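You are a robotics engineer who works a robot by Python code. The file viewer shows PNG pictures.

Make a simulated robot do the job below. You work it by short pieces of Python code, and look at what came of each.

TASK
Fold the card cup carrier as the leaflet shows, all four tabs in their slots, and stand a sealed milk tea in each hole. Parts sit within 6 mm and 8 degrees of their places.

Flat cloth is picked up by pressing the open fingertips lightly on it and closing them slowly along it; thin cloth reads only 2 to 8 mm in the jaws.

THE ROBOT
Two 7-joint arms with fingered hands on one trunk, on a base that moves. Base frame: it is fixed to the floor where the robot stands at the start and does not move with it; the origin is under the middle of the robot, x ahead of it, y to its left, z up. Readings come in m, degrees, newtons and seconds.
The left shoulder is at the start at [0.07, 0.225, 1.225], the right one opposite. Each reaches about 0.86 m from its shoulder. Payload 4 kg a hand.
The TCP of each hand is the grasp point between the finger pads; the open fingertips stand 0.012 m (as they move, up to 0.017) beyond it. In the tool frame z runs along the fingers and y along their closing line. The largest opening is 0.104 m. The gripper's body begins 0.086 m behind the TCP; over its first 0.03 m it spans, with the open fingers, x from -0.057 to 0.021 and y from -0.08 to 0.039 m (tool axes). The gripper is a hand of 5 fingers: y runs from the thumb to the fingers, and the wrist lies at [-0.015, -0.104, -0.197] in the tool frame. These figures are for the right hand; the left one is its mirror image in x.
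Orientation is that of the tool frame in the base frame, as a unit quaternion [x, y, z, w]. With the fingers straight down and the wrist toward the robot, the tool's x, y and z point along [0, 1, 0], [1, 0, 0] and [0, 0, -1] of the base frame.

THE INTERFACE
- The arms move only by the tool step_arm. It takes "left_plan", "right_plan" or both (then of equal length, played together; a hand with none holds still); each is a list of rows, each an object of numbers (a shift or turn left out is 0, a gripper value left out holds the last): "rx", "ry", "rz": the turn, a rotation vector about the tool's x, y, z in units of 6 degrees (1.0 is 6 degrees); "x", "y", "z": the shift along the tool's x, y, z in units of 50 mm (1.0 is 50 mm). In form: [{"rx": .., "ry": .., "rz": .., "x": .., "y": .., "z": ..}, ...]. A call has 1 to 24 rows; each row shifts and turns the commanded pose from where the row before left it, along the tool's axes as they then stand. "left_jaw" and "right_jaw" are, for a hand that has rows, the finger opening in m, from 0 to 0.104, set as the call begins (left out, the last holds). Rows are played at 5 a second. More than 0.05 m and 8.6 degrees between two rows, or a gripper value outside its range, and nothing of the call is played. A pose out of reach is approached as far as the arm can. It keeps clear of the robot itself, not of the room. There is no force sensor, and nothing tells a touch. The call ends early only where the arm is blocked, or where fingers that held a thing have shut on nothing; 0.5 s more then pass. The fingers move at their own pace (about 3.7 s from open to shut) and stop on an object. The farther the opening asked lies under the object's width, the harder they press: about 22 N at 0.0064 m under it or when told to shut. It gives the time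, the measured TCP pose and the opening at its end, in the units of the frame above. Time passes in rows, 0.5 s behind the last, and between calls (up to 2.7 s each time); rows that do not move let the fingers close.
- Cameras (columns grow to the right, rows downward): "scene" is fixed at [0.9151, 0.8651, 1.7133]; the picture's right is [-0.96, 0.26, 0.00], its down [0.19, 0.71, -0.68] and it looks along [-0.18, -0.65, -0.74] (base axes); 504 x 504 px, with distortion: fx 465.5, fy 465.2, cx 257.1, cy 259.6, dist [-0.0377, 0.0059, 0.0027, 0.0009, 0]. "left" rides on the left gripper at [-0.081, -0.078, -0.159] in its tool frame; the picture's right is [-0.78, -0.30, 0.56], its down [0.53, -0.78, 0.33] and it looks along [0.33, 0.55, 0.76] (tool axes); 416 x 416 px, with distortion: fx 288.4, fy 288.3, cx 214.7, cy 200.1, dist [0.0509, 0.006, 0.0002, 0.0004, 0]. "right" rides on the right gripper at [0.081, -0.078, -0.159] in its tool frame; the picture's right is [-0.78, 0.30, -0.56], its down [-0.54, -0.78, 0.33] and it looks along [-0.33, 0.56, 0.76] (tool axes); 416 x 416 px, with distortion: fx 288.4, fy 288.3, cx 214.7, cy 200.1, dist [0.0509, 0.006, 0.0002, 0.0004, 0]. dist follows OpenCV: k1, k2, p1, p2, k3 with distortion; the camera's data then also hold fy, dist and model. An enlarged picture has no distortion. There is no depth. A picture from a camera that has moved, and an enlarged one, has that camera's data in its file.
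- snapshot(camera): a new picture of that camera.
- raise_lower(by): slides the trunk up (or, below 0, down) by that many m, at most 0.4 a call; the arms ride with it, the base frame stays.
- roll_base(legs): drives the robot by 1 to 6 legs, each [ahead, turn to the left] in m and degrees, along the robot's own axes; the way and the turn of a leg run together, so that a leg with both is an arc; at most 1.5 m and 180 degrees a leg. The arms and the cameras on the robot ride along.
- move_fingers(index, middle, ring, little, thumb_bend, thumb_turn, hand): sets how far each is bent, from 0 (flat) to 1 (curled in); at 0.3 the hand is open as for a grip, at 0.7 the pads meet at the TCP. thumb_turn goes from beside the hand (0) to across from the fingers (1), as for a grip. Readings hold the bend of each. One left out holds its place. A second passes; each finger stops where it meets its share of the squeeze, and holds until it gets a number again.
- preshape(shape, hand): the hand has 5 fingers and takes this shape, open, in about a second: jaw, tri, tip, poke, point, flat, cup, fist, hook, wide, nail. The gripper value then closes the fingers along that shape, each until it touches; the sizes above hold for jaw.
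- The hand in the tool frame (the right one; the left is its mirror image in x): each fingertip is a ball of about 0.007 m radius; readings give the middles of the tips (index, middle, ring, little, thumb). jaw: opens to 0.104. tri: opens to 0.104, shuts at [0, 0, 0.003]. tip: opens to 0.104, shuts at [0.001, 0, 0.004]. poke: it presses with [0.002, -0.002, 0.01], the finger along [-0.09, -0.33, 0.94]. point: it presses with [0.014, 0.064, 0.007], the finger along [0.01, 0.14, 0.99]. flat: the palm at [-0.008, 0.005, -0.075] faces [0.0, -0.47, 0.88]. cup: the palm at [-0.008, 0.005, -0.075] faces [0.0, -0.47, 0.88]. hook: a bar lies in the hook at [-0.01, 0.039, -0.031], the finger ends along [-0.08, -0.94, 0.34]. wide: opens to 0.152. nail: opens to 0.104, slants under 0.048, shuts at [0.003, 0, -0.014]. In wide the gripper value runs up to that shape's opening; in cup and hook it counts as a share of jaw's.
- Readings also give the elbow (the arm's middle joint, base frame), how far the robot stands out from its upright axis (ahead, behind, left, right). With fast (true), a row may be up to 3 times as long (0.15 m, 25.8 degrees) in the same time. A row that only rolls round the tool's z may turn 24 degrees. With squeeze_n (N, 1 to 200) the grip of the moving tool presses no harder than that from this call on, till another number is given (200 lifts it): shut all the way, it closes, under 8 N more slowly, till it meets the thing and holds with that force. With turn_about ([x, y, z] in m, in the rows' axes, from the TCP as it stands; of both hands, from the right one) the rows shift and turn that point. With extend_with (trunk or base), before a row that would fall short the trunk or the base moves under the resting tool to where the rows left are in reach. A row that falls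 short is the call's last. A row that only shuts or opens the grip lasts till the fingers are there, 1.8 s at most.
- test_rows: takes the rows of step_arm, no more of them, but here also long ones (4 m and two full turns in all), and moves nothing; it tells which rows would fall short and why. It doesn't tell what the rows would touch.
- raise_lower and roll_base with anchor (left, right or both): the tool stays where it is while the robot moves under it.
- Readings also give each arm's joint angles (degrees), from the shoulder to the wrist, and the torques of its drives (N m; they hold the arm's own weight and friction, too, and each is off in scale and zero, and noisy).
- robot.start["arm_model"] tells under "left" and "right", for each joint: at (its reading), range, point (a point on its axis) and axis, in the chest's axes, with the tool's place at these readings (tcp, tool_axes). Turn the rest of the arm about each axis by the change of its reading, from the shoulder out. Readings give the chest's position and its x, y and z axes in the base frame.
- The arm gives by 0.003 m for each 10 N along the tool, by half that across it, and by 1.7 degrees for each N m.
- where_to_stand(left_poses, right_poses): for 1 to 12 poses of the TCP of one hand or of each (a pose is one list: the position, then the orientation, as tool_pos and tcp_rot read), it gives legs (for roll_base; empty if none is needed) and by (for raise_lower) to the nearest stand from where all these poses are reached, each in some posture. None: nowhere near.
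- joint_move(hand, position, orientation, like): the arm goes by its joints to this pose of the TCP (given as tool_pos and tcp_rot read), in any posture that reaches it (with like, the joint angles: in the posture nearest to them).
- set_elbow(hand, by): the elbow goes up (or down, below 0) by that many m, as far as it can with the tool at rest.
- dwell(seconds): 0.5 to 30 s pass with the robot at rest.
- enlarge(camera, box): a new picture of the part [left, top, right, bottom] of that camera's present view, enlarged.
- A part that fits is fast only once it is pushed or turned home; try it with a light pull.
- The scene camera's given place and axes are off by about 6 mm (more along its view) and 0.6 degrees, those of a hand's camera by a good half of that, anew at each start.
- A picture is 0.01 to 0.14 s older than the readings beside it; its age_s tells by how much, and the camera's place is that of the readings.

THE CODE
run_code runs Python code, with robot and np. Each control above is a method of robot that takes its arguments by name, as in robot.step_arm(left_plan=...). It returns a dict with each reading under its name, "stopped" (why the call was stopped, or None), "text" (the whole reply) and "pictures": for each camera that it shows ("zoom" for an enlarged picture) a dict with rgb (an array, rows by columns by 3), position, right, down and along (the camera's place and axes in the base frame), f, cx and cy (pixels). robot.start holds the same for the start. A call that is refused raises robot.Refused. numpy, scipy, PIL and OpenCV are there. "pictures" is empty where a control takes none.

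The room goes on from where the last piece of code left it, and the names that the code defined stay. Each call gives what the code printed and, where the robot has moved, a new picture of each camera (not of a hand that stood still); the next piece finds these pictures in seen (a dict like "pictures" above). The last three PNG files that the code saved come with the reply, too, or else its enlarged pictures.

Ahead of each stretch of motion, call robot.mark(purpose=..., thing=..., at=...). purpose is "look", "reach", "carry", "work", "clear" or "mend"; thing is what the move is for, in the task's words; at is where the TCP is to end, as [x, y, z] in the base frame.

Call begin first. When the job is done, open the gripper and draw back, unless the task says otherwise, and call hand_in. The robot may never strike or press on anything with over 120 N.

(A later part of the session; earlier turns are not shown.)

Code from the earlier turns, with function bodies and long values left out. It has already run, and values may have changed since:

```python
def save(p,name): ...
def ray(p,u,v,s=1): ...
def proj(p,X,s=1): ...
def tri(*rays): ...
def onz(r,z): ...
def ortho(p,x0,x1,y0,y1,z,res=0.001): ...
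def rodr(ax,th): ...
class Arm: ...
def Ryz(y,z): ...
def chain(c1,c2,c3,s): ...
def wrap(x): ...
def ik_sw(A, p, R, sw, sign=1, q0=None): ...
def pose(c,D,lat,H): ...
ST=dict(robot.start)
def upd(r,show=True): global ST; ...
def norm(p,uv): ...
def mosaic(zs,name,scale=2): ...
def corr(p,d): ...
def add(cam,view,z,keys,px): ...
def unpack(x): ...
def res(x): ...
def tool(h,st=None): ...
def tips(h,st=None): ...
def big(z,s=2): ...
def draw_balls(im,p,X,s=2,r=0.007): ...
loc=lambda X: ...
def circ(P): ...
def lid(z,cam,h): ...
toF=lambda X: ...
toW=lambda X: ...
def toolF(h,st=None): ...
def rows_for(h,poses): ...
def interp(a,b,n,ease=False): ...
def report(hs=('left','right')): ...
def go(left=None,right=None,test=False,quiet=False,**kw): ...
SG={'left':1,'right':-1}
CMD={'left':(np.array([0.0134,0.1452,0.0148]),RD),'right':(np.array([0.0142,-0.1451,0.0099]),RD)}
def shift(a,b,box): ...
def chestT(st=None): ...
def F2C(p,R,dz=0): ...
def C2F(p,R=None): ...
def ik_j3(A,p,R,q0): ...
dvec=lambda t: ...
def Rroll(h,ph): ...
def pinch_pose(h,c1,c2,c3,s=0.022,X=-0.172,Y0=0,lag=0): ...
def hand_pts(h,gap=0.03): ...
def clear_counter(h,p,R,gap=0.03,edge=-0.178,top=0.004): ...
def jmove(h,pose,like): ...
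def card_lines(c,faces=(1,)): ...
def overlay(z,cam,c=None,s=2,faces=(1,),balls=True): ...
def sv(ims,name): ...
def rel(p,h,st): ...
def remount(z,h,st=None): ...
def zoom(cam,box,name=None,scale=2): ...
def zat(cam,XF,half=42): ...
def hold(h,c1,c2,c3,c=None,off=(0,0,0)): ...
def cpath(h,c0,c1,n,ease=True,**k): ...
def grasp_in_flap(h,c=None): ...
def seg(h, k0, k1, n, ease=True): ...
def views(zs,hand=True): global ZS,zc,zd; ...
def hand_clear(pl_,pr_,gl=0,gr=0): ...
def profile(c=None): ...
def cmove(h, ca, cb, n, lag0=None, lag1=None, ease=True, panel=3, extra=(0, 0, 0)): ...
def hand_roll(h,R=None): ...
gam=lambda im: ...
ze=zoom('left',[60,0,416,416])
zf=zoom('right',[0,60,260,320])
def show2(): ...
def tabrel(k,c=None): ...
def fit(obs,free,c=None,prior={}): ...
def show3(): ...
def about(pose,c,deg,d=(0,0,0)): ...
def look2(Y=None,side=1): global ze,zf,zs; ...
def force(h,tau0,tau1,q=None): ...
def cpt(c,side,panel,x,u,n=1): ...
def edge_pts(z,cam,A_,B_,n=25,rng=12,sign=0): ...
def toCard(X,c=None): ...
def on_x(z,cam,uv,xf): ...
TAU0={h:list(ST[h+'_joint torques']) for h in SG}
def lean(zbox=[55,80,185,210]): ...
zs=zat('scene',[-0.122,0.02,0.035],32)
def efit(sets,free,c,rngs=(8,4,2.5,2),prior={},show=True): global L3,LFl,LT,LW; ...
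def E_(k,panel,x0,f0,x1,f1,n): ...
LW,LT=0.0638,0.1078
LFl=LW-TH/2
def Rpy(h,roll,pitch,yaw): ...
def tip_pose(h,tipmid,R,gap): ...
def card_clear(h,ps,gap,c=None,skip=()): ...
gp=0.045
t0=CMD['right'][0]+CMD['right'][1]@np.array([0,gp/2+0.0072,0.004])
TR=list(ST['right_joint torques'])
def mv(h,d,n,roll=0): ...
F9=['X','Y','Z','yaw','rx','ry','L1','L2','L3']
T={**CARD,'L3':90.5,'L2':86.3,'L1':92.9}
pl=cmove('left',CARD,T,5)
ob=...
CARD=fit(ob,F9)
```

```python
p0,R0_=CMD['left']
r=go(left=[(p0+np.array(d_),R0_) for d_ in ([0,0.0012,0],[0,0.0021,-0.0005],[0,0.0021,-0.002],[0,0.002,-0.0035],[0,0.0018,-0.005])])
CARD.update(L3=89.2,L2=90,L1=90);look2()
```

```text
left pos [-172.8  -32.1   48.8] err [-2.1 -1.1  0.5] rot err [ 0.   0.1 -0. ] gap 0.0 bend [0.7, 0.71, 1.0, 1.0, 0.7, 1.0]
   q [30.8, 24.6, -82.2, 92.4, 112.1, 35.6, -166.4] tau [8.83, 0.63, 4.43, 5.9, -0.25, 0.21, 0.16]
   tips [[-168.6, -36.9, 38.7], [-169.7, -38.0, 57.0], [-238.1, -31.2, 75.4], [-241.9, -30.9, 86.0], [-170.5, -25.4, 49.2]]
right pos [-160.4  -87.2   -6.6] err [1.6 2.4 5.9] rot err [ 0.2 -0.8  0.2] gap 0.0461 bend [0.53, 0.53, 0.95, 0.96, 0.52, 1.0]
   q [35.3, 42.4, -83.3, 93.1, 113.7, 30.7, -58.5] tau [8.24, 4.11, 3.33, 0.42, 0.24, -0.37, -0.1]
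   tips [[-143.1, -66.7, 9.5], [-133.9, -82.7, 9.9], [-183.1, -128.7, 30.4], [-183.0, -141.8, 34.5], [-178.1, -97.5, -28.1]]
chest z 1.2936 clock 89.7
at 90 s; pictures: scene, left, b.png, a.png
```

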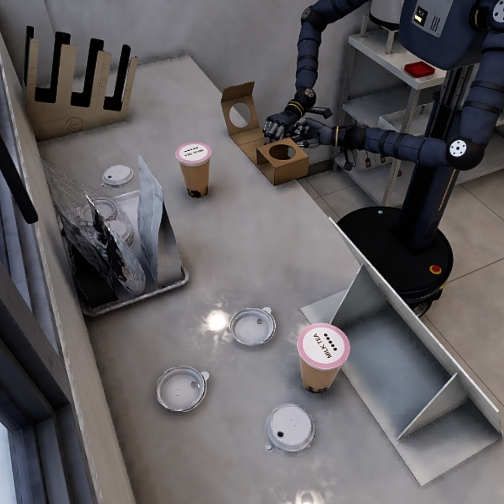

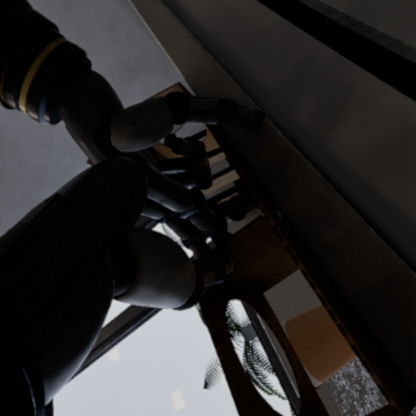

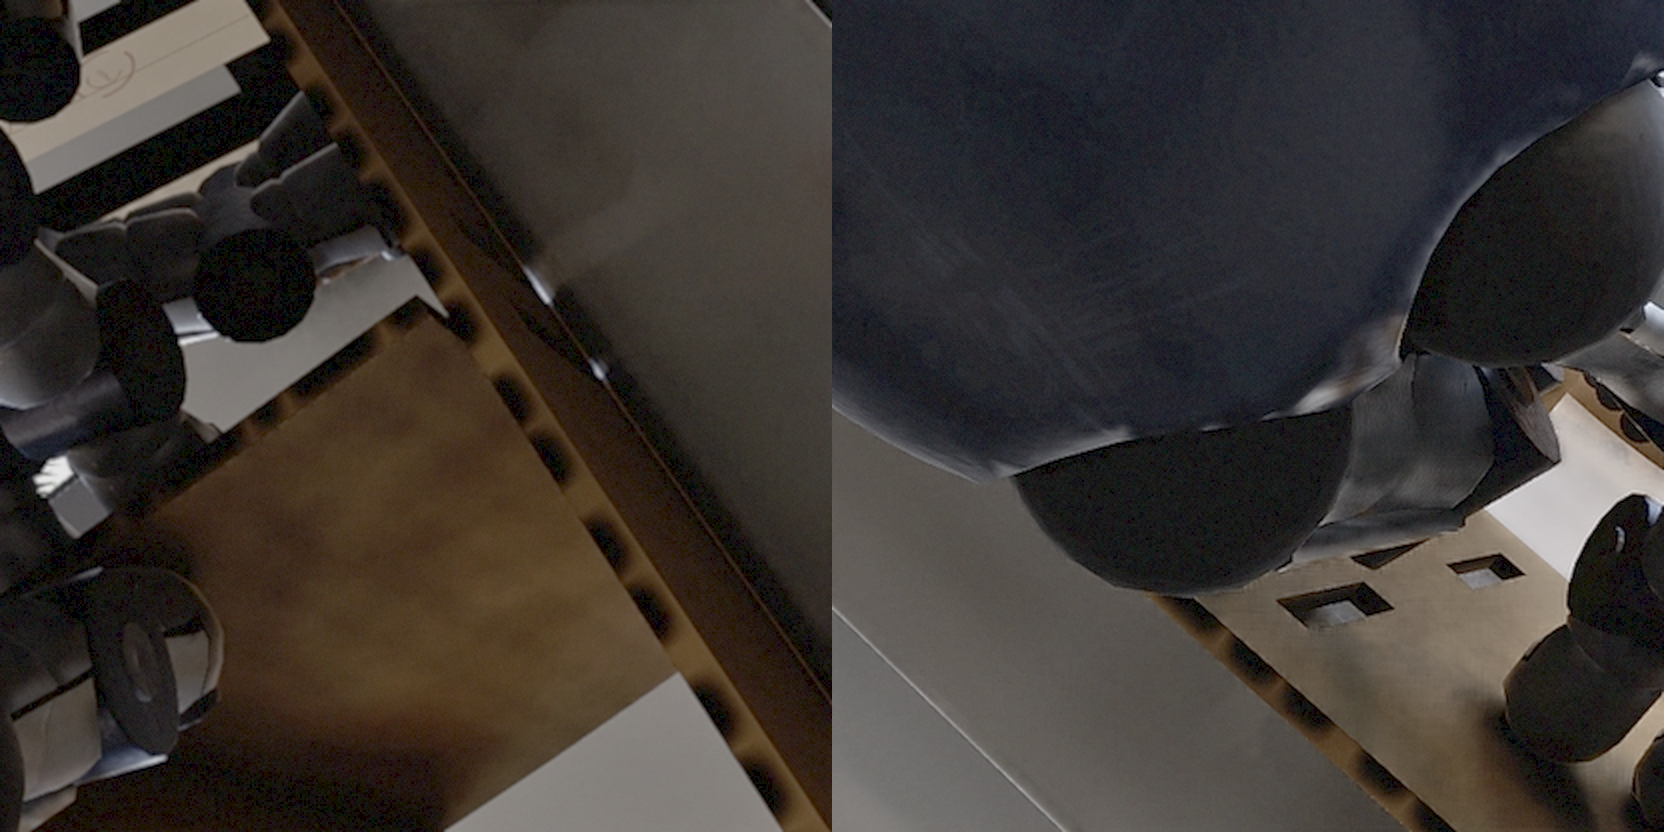

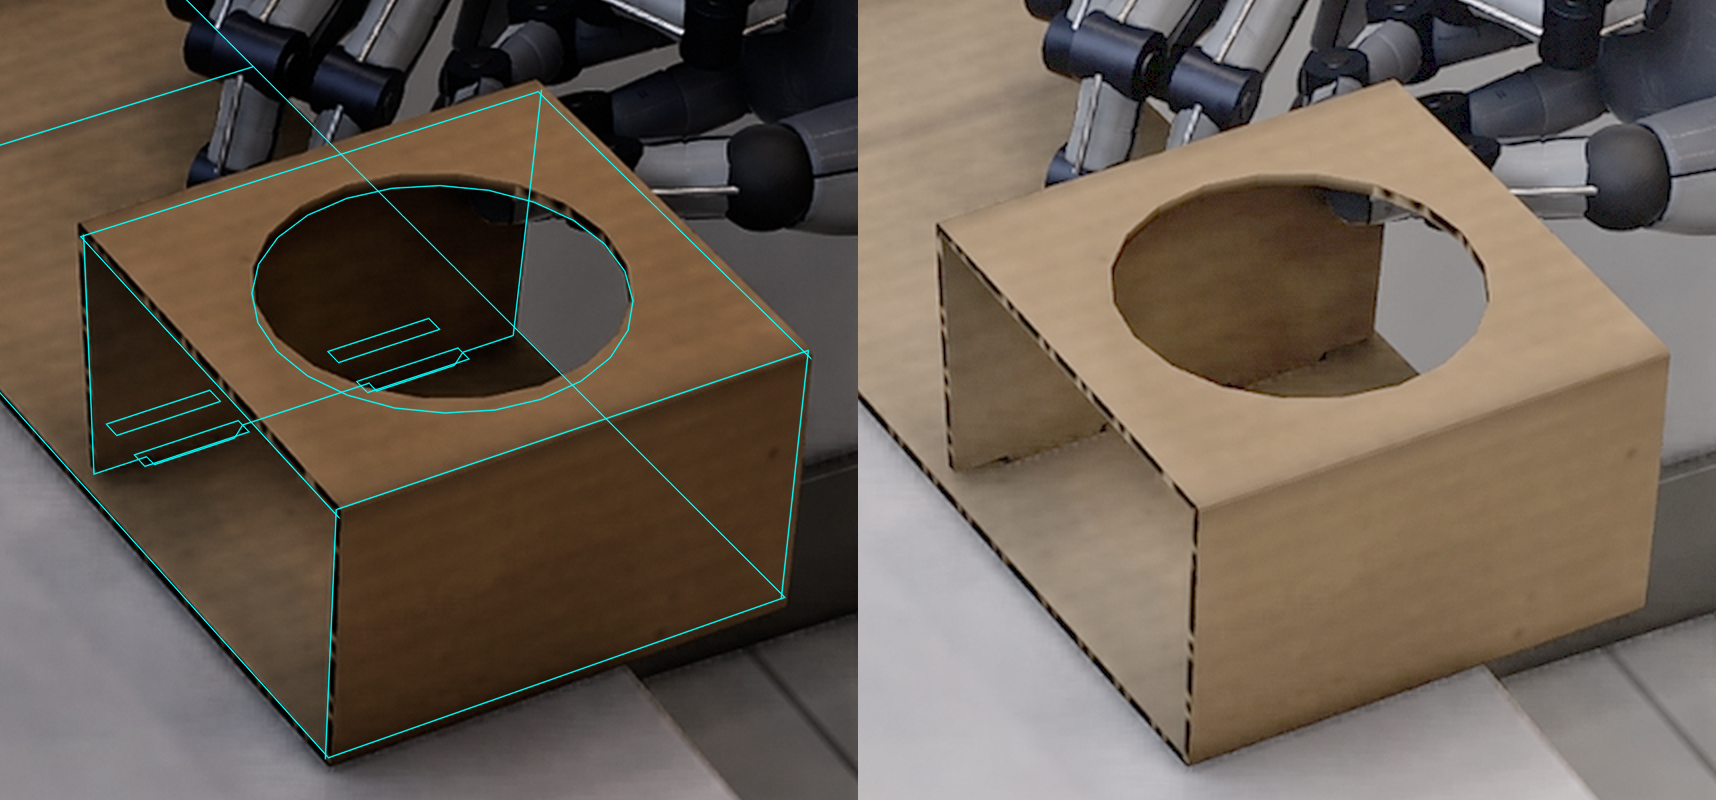

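```python
ob=[('scene',zs,('L',0,.041,.0087),(293,613)),('scene',zs,('L',0,.015,.0087),(398,579)),('scene',zs,('L',0,-.041,.0087),(619,508)),('scene',zs,('L',3,.053,LFl),(247,622)),('scene',zs,('L',3,-.053,LFl),(666,485)),
('scene',zs,('L',2,.056,LT,-1),(229,371)),('scene',zs,('L',2,-.056,LT,-1),(687,229)),('scene',zs,('L',2,.056,0,-1),(490,658)),('scene',zs,('L',2,-.056,0,-1),(961,500)),('scene',zs,('L',1,.056,0,-1),(482,916)),('scene',zs,('L',1,-.056,0,-1),(936,754)),
('right',zf,('R',0,-.041,.004),(445,599)),('right',zf,('R',0,-.015,.0087),(563,609)),('right',zf,('R',0,-.015,.004),(531,581)),('right',zf,('R',0,.041,.0087),(694,574)),
('left',ze,('L',3,-.053,LFl,-1),(416,295)),('left',ze,('L',0,-.041,.004,-1),(512,297)),('left',ze,('L',3,.056,.0012),(440,835))]
CARD=fit(ob,F9);tabrel('L')
z1=zat('scene',cpt(CARD,'L',0,0.03,0.006),12);z2=zat('left',cpt(CARD,'L',0,-0.04,0.004),35)
sv([gam(big(z1))[200:800,100:900],gam(gam(big(z2)))],'a.png')
```

```text
{'X': -124.4, 'Y': -35.8, 'Z': 0.7, 'yaw': 3.2, 'rx': -0.1, 'ry': 0.1, 'L1': 91.6, 'L2': 88.7, 'L3': 90.1, 'R1': 55, 'R2': 58, 'R3': 0} res px [ 2.  3.  2.  2.  1. -0. -2. -1. -1. -3. -0.  1.  0. -3. -4. -0. -2. -3. -1.  1.  2.  2. -2. -0.  1. -0.  1. -0.  0.  1.  5. -1. -4. -2. -1.  5. -1.
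  1. -1. -2.  1. -2.] cam [-0.3189  0.3217 -0.1654 -0.5009  0.3706 -0.6024]
L tab tip: from centre 6.7 (slot 6.35), over base underside 1.9
at 90 s; pictures: a.png
```

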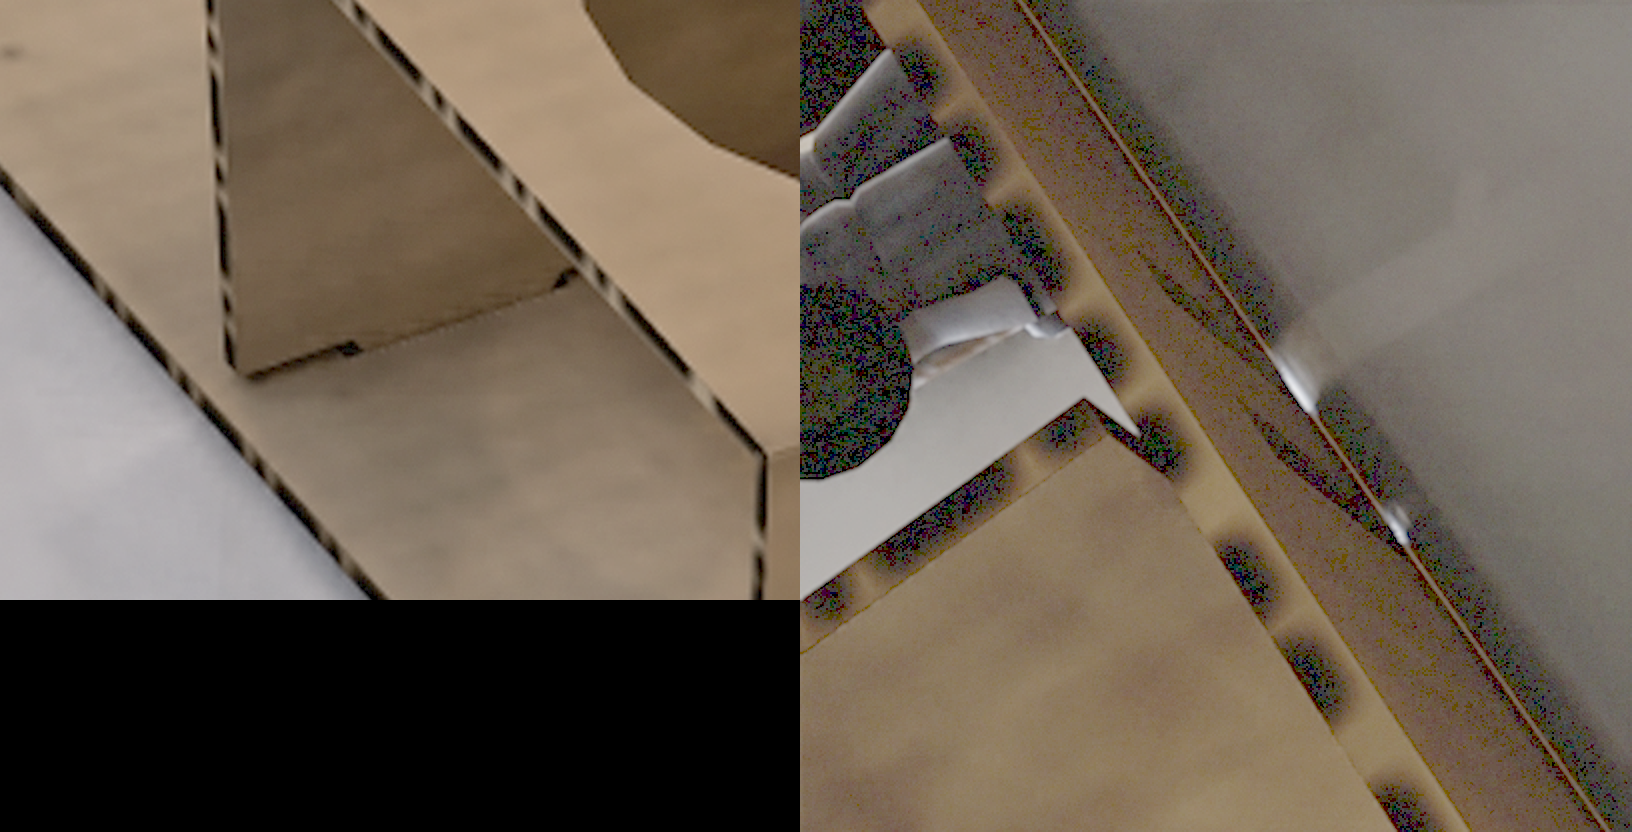

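```python
TL=list(ST['left_joint torques'])
robot.mark(purpose='work',thing='left tabs of the card cup carrier',at=toW([-0.17,-0.031,0.043]).tolist())
r=go(left=mv('left',[0.002,-0.0004,-0.009],6),right=mv('right',[0,0,-0.002],6))
print(force('left',TL,ST['left_joint torques']),force('right',TR,ST['right_joint torques']))
CARD['gL']=0.0;look2()
```

```text
left pos [-173.3  -32.4   44.1] err [-4.6 -1.   4.8] rot err [-0.1 -0.6  0. ] gap 0.0 bend [0.7, 0.71, 1.0, 1.0, 0.7, 1.0]
   q [30.4, 24.0, -82.2, 90.9, 109.8, 35.5, -164.4] tau [5.69, 1.61, 1.84, 1.94, 0.7, -0.5, 0.48]
   tips [[-171.1, -36.8, 34.6], [-170.3, -38.3, 52.3], [-238.8, -31.6, 69.9], [-242.8, -31.2, 80.5], [-170.9, -25.3, 46.4]]
right pos [-161.   -87.6   -7.1] err [0.9 2.  7.4] rot err [ 0.3 -1.2  0.2] gap 0.0462 bend [0.52, 0.52, 0.95, 0.96, 0.52, 1.0]
   q [35.1, 42.2, -83.1, 92.5, 112.4, 30.7, -57.5] tau [6.69, 4.71, 2.4, -0.04, 0.61, -0.61, -0.17]
   tips [[-143.9, -67.1, 9.2], [-134.3, -82.1, 11.0], [-184.0, -129.2, 29.6], [-183.9, -142.3, 33.7], [-178.6, -97.9, -28.8]]
chest z 1.2938 clock 91.4
[  4.6  -3.5 -10.9] [-4.  -1.4 -4.9]
at 91 s; pictures: scene, left, b.png, a.png
```

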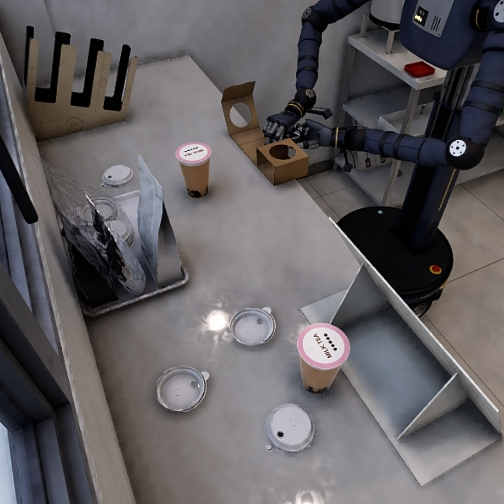

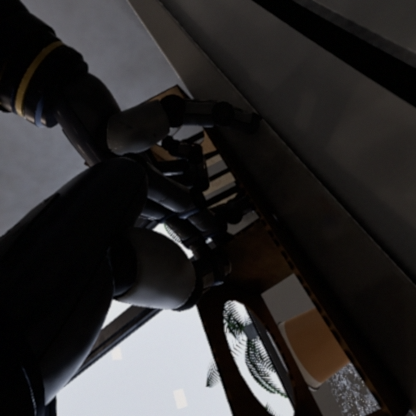

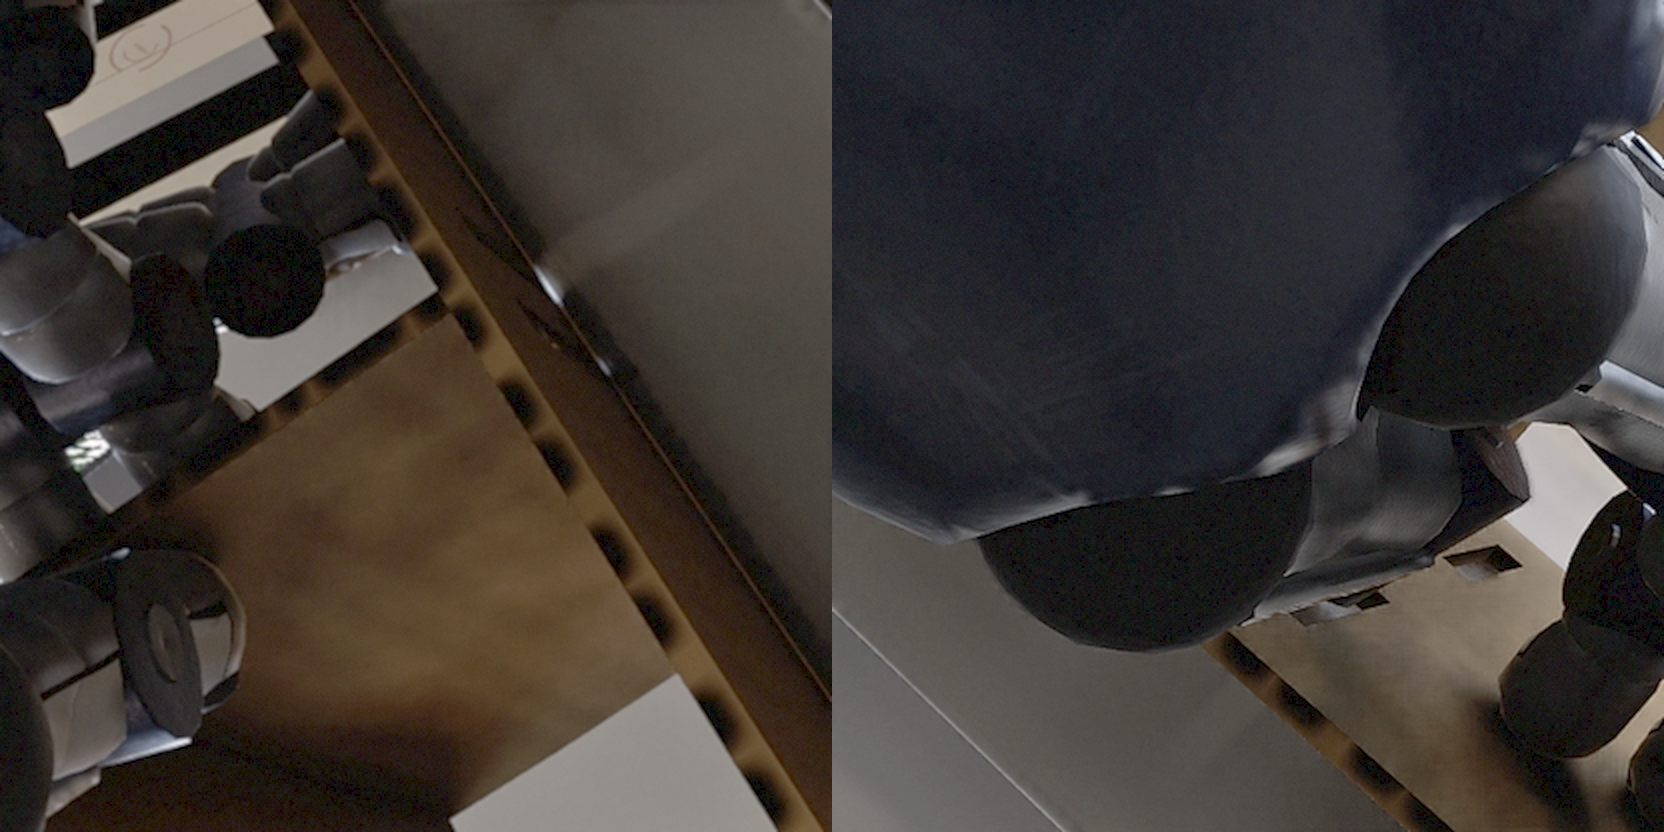

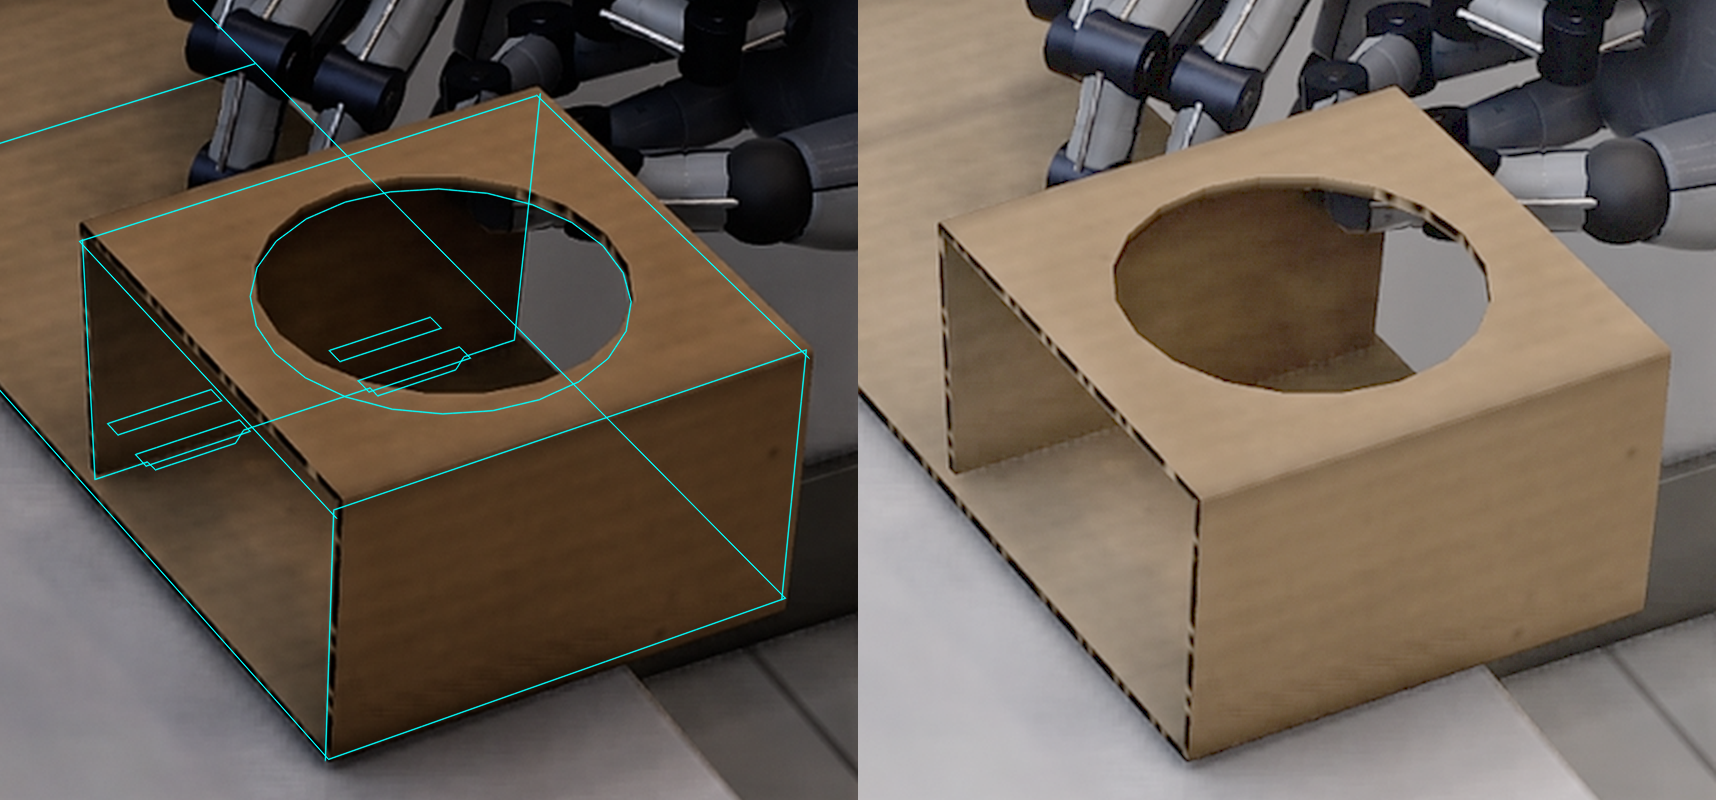

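```python
import inspect
report()
for k in ST: 
    if k not in('text','arm_model'): print(k, ST[k])
look2()
```

```text
left pos [-173.3  -32.4   44.1] err [-4.6 -1.   4.8] rot err [-0.1 -0.6  0. ] gap 0.0 bend [0.7, 0.71, 1.0, 1.0, 0.7, 1.0]
   q [30.4, 24.0, -82.2, 90.9, 109.8, 35.5, -164.4] tau [5.69, 1.61, 1.84, 1.94, 0.7, -0.5, 0.48]
   tips [[-171.1, -36.8, 34.6], [-170.3, -38.3, 52.3], [-238.8, -31.6, 69.9], [-242.8, -31.2, 80.5], [-170.9, -25.3, 46.4]]
right pos [-161.   -87.6   -7.1] err [0.9 2.  7.4] rot err [ 0.3 -1.2  0.2] gap 0.0462 bend [0.52, 0.52, 0.95, 0.96, 0.52, 1.0]
   q [35.1, 42.2, -83.1, 92.5, 112.4, 30.7, -57.5] tau [6.69, 4.71, 2.4, -0.04, 0.61, -0.61, -0.17]
   tips [[-143.9, -67.1, 9.2], [-134.3, -82.1, 11.0], [-184.0, -129.2, 29.6], [-183.9, -142.3, 33.7], [-178.6, -97.9, -28.8]]
chest z 1.2938 clock 91.4
stopped None
clock 91.4
left_tool_pos [0.5117, -0.2686, 0.9036]
left_tcp_rot [0.706, 0.021, 0.7, -0.105]
left_finger_gap 0.0
left_shape tri
left_bend [0.7, 0.71, 1.0, 1.0, 0.7, 1.0]
left_fingertips [[-0.0089, 0.0055, 0.0022], [0.0089, 0.0049, 0.003], [0.0257, -0.004, -0.0655], [0.0362, -0.0056, -0.0694], [0.0015, -0.0073, 0.0024]]
left_joint angles [30.4, 24.0, -82.2, 90.9, 109.8, 35.5, -164.4]
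left_joint torques [5.69, 1.61, 1.84, 1.94, 0.7, -0.5, 0.48]
left_elbow [0.1497, 0.0493, 1.028]
right_tool_pos [0.5335, -0.3208, 0.8524]
right_tcp_rot [0.392, 0.85, 0.318, 0.15]
right_finger_gap 0.0462
right_shape tri
right_bend [0.52, 0.52, 0.95, 0.96, 0.52, 1.0]
right_fingertips [[0.009, 0.0297, 0.0042], [-0.0088, 0.0314, 0.0034], [-0.0246, -0.0066, -0.0544], [-0.036, -0.0089, -0.0617], [0.0001, -0.0296, 0.0029]]
right_joint angles [35.1, 42.2, -83.1, 92.5, 112.4, 30.7, -57.5]
right_joint torques [6.69, 4.71, 2.4, -0.04, 0.61, -0.61, -0.17]
right_elbow [0.2753, -0.7139, 1.0827]
trunk travel left (down, up) [-0.788, 0.152]
robot x, y, heading [-0.0141, -0.3309, 10.4]
stands out [0.585, 0.27, 0.41, 0.503]
chest position [-0.0187, -0.3286, 1.2938]
chest axes [[0.9842, 0.1771, 0.0026], [-0.1771, 0.9842, -0.0003], [-0.0026, -0.0002, 1.0]]
pictures {'scene': {'position': array([0.9151, 0.8651, 1.7133]), 'right': array([-0.9647,  0.2635,  0.    ]), 'down': array([ 0.1939,  0.7098, -0.6772]), 'along': array([-0.1784, -0.6533, -0.7358]), 'f': 465.5, 'cx': 257.1, 'cy': 259.6, 'fy': 465.2, 'dist': array([-0.0377,  0.0059,  0.0027,  0.0009,  0.    ]), 'model': 'radial', 'age_s': 0.026, 'rgb': array([[[ 87,  86,  91],
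        [ 91,  90,  96],
        [ 95,  95, 101],
        ...,
        [ 29,  49,  46],
        [ 30,  52,  48],
        [ 30,  53,  49]],

       [[ 86,  85,  91],
        [ 91,  90,  96],
        [ 95,  95, 101],
        ...,
        [ 29,  49,  46],
        [ 30,  52,  49],
        [ 30,  53,  49]],

       [[ 85,  84,  90],
        [ 91,  89,  96],
        [ 95,  94, 100],
        ...,
        [ 31,  47,  47],
        [ 32,  50,  49],
        [ 32,  51,  49]],

       ...,

       [[192, 205, 221],
        [190, 201, 218],
        [190, 199, 217],
        ...,
        [156, 150, 150],
        [156, 150, 150],
        [156, 151, 150]],

       [[192, 204, 220],
        [190, 200, 218],
        [191, 200, 218],
        ...,
        [156, 150, 149],
        [157, 151, 151],
        [156, 149, 149]],

       [[193, 203, 220],
        [190, 200, 218],
        [191, 200, 218],
        ...,
        [155, 151, 150],
        [156, 151, 150],
        [156, 150, 149]]], shape=(504, 504, 3), dtype=uint8)}, 'right': {'position': array([ 0.3897, -0.1202,  1.2853]), 'right': array([ 0.2973, -0.7763,  0.5559]), 'down': array([-0.7781, -0.5344, -0.3303]), 'along': array([ 0.5534, -0.3343, -0.7629]), 'f': 288.4, 'cx': 214.7, 'cy': 200.1, 'fy': 288.3, 'dist': array([0.0509, 0.006 , 0.0002, 0.0004, 0.    ]), 'model': 'radial', 'age_s': 0.039, 'rgb': array([[[182, 187, 201],
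        [181, 187, 199],
        [178, 183, 195],
        ...,
        [ 91,  89,  87],
        [ 90,  88,  87],
        [ 89,  88,  87]],

       [[187, 192, 205],
        [188, 193, 206],
        [184, 189, 201],
        ...,
        [ 91,  89,  87],
        [ 91,  89,  87],
        [ 90,  89,  86]],

       [[191, 196, 209],
        [190, 195, 208],
        [189, 195, 208],
        ...,
        [ 93,  92,  89],
        [ 92,  91,  88],
        [ 90,  88,  86]],

       ...,

       [[ 92,  84,  79],
        [ 93,  85,  79],
        [ 95,  87,  81],
        ...,
        [  3,   3,   4],
        [  4,   5,   6],
        [ 36,  37,  38]],

       [[ 92,  85,  79],
        [ 93,  85,  80],
        [ 96,  88,  82],
        ...,
        [  4,   4,   5],
        [  5,   5,   6],
        [ 35,  35,  36]],

       [[ 93,  86,  79],
        [ 97,  89,  84],
        [101,  93,  88],
        ...,
        [  2,   2,   3],
        [  3,   3,   3],
        [ 23,  22,  24]]], shape=(416, 416, 3), dtype=uint8)}, 'left': {'position': array([0.4533, 0.1076, 1.3057]), 'right': array([-0.2958, -0.7772, -0.5554]), 'down': array([-0.778 ,  0.5334, -0.3318]), 'along': array([ 0.5542,  0.3339, -0.7625]), 'f': 288.4, 'cx': 214.7, 'cy': 200.1, 'fy': 288.3, 'dist': array([0.0509, 0.006 , 0.0002, 0.0004, 0.    ]), 'model': 'radial', 'age_s': 0.049, 'rgb': array([[[ 60,  63,  78],
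        [ 65,  69,  84],
        [ 81,  84,  99],
        ...,
        [156, 159, 170],
        [159, 162, 174],
        [158, 161, 173]],

       [[ 64,  67,  83],
        [ 73,  77,  93],
        [ 76,  79,  94],
        ...,
        [158, 161, 172],
        [159, 162, 173],
        [158, 161, 173]],

       [[ 73,  78,  94],
        [ 78,  82,  97],
        [ 67,  70,  83],
        ...,
        [159, 162, 173],
        [159, 163, 174],
        [160, 163, 175]],

       ...,

       [[  2,   3,   2],
        [  2,   2,   2],
        [  2,   3,   2],
        ...,
        [102,  90,  81],
        [103,  92,  82],
        [104,  93,  82]],

       [[  2,   3,   3],
        [  3,   3,   3],
        [  2,   3,   3],
        ...,
        [103,  90,  81],
        [103,  90,  82],
        [105,  92,  84]],

       [[  2,   2,   3],
        [  2,   2,   3],
        [  1,   1,   2],
        ...,
        [103,  91,  82],
        [104,  91,  83],
        [104,  90,  82]]], shape=(416, 416, 3), dtype=uint8)}}
left joints allow a turn about the tool's z of [0.0, -100.0]
right joints allow a turn about the tool's z of [150.0, -280.0]
at 91 s; pictures: b.png, a.png
```

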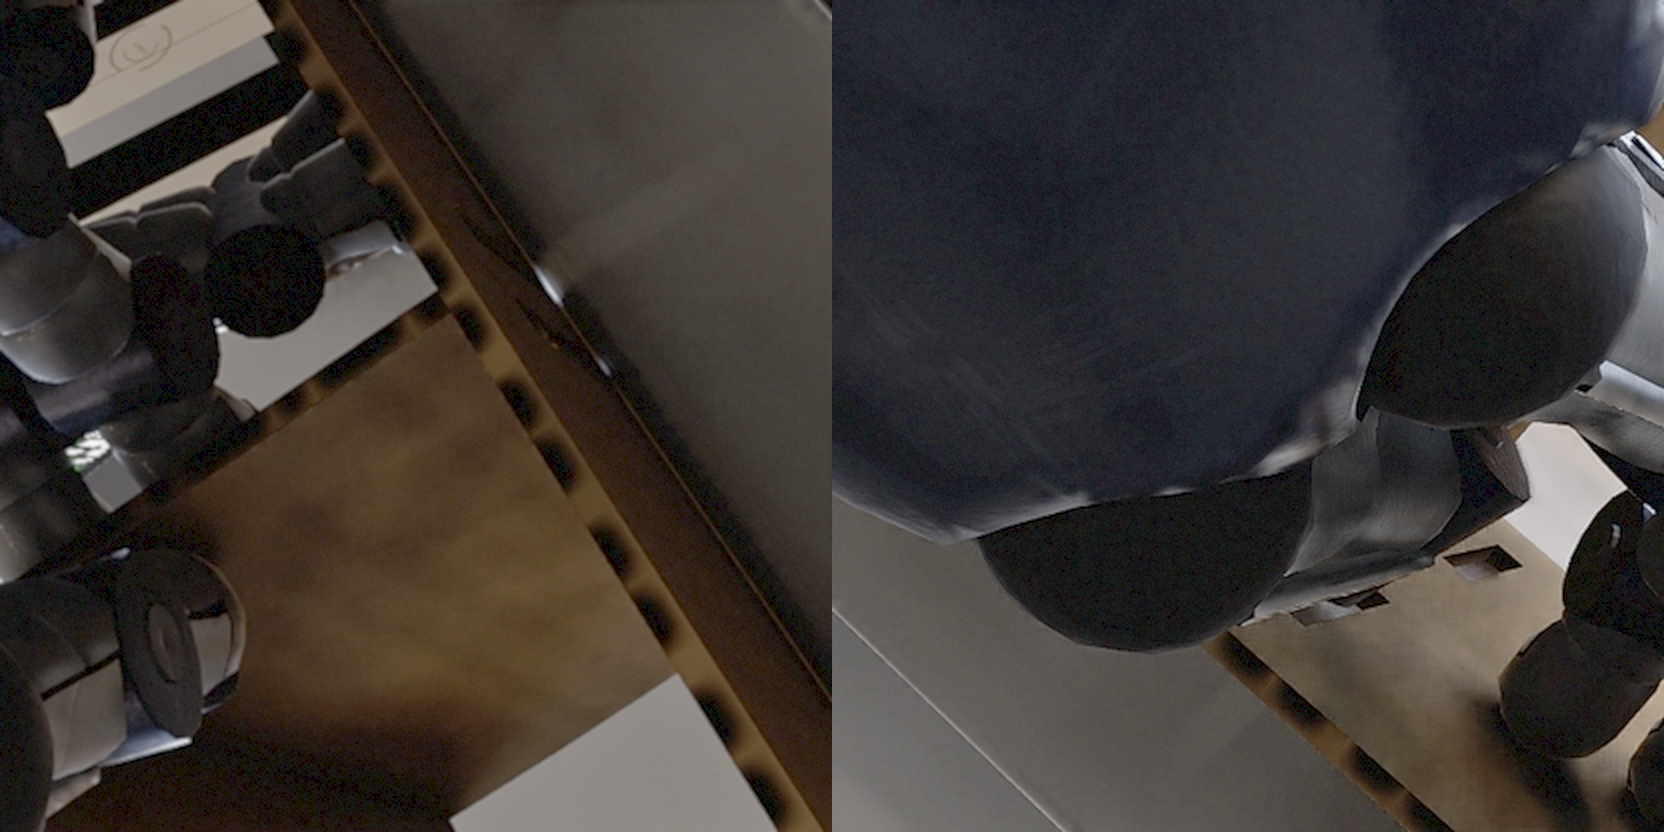

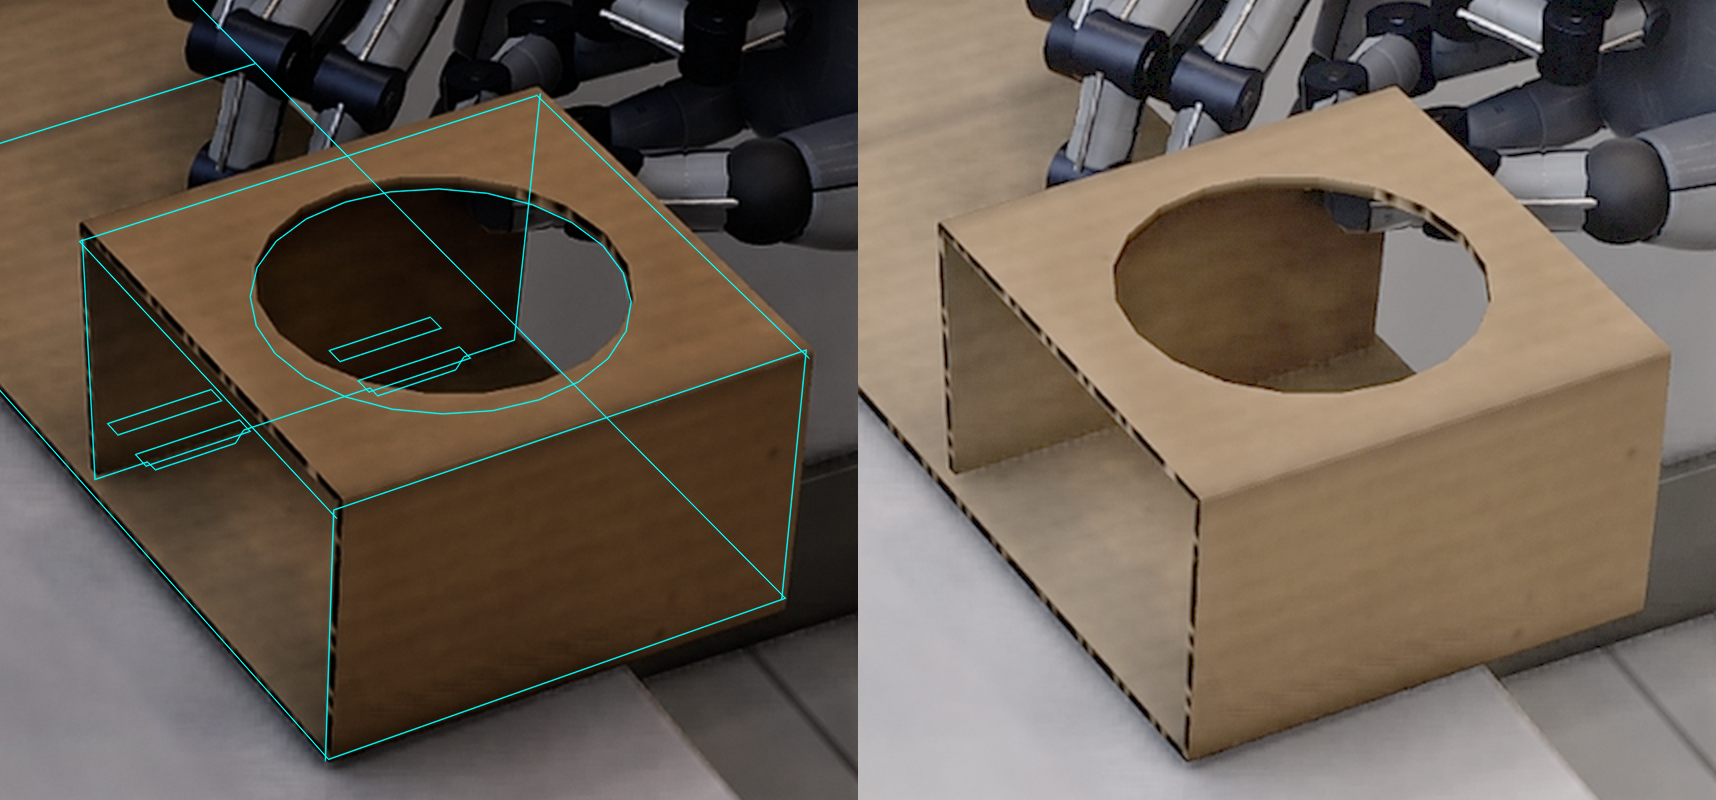

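```python
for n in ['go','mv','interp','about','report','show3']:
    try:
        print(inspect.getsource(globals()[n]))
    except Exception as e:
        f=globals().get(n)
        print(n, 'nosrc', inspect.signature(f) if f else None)
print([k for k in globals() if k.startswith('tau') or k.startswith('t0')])
z=robot.snapshot(camera='scene')['pictures']['scene'];zl=robot.snapshot(camera='left')['pictures']['left'];zr=robot.snapshot(camera='right')['pictures']['right']
sv([big(z,2)],'a.png');sv([gam(big(zl)),gam(big(zr))],'b.png')
```

```text
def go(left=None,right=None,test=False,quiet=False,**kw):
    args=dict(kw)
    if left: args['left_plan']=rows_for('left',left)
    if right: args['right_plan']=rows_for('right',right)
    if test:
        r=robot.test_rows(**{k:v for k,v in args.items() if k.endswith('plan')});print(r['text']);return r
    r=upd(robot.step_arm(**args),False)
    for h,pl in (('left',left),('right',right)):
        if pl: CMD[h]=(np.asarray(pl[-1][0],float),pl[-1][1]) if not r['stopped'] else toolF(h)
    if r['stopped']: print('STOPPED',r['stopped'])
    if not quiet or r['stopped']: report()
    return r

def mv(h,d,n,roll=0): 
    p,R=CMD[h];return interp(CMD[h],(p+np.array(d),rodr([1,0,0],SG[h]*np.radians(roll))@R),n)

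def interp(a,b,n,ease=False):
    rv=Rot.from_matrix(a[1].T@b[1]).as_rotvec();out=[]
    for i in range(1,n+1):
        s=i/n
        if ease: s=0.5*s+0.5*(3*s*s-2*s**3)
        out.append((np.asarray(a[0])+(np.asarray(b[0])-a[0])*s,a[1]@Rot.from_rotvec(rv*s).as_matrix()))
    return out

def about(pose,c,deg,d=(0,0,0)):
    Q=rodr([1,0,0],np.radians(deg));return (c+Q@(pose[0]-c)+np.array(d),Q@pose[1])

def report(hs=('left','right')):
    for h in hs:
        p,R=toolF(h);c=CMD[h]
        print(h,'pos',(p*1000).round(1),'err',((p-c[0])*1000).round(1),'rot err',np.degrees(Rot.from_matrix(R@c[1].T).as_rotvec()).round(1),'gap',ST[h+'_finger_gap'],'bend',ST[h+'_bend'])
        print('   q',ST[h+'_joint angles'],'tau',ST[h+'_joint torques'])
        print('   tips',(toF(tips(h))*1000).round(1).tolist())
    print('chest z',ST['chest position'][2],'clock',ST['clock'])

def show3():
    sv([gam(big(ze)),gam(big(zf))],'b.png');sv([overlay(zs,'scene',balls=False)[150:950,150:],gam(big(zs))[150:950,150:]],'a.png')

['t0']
at 91 s; pictures: a.png, b.png
```

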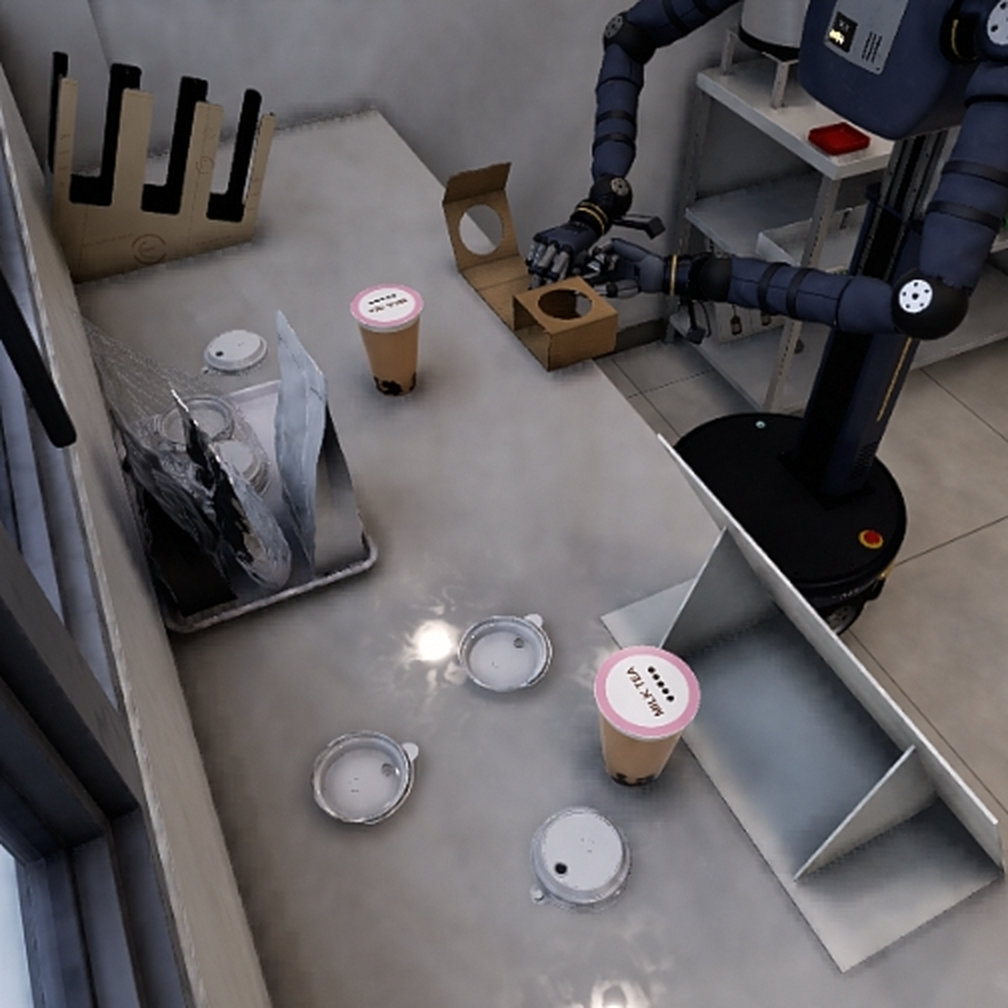

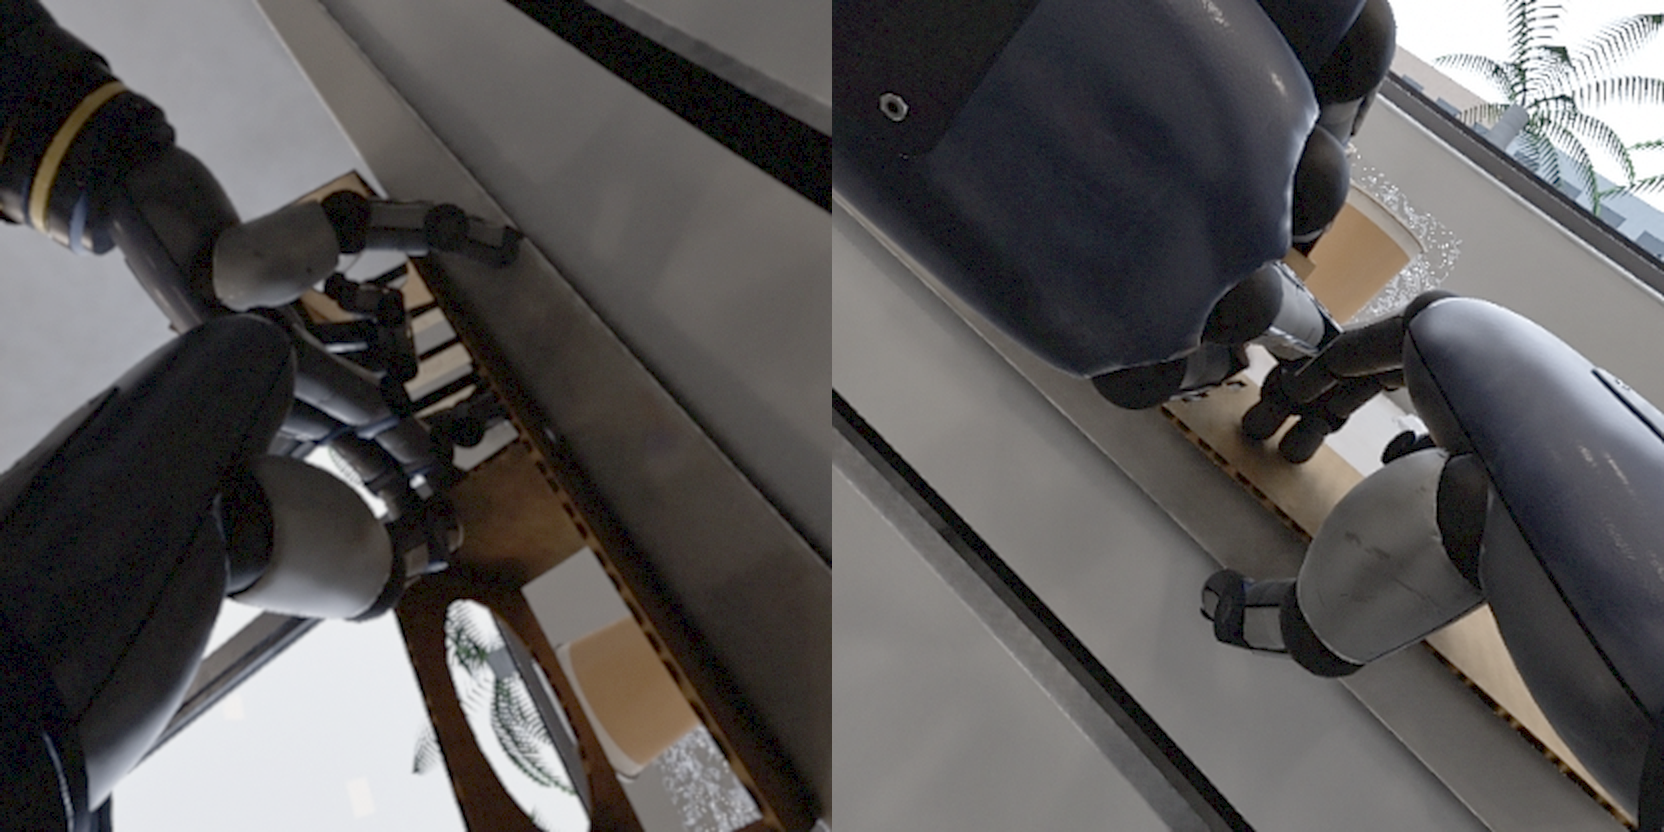

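```python
tgt=np.array([-0.1722,-0.0320,0.0462])
robot.mark(purpose='work',thing='left tabs of the card cup carrier (light pull check)',at=toW(tgt).tolist())
tauP=ST['left_joint torques']
go(left=interp(CMD['left'],(tgt,CMD['left'][1]),3))
print(force('left',tauP,ST['left_joint torques']), force('left',t0,ST['left_joint torques']) if len(t0)==7 else t0)
look2()
```

```text
left pos [-172.1  -31.9   45.4] err [ 0.1  0.1 -0.8] rot err [ 0.1 -0.1  0.1] gap 0.0 bend [0.7, 0.71, 1.0, 1.0, 0.7, 1.0]
   q [30.5, 24.4, -82.2, 92.1, 111.8, 35.6, -166.2] tau [8.8, 0.54, 3.58, 7.97, -0.31, 0.34, 0.08]
   tips [[-167.7, -37.0, 34.6], [-169.0, -37.8, 53.6], [-237.4, -31.2, 71.8], [-241.3, -30.9, 82.4], [-170.3, -26.5, 46.5]]
right pos [-159.7  -87.2   -6. ] err [2.2 2.4 8.5] rot err [ 0.4 -1.2  0.4] gap 0.0455 bend [0.53, 0.53, 0.95, 0.96, 0.52, 1.0]
   q [35.0, 42.2, -83.1, 92.8, 112.4, 30.8, -57.5] tau [6.39, 5.35, 1.55, -0.97, 0.72, -0.73, -0.24]
   tips [[-142.7, -68.5, 10.9], [-134.5, -80.8, 10.2], [-182.6, -129.0, 30.6], [-182.5, -142.1, 34.6], [-177.3, -97.5, -27.7]]
chest z 1.2931 clock 92.3
[-10.7   6.1  15.1] [-0.167  -0.123   0.0302]
at 92 s; pictures: scene, b.png, a.png
```

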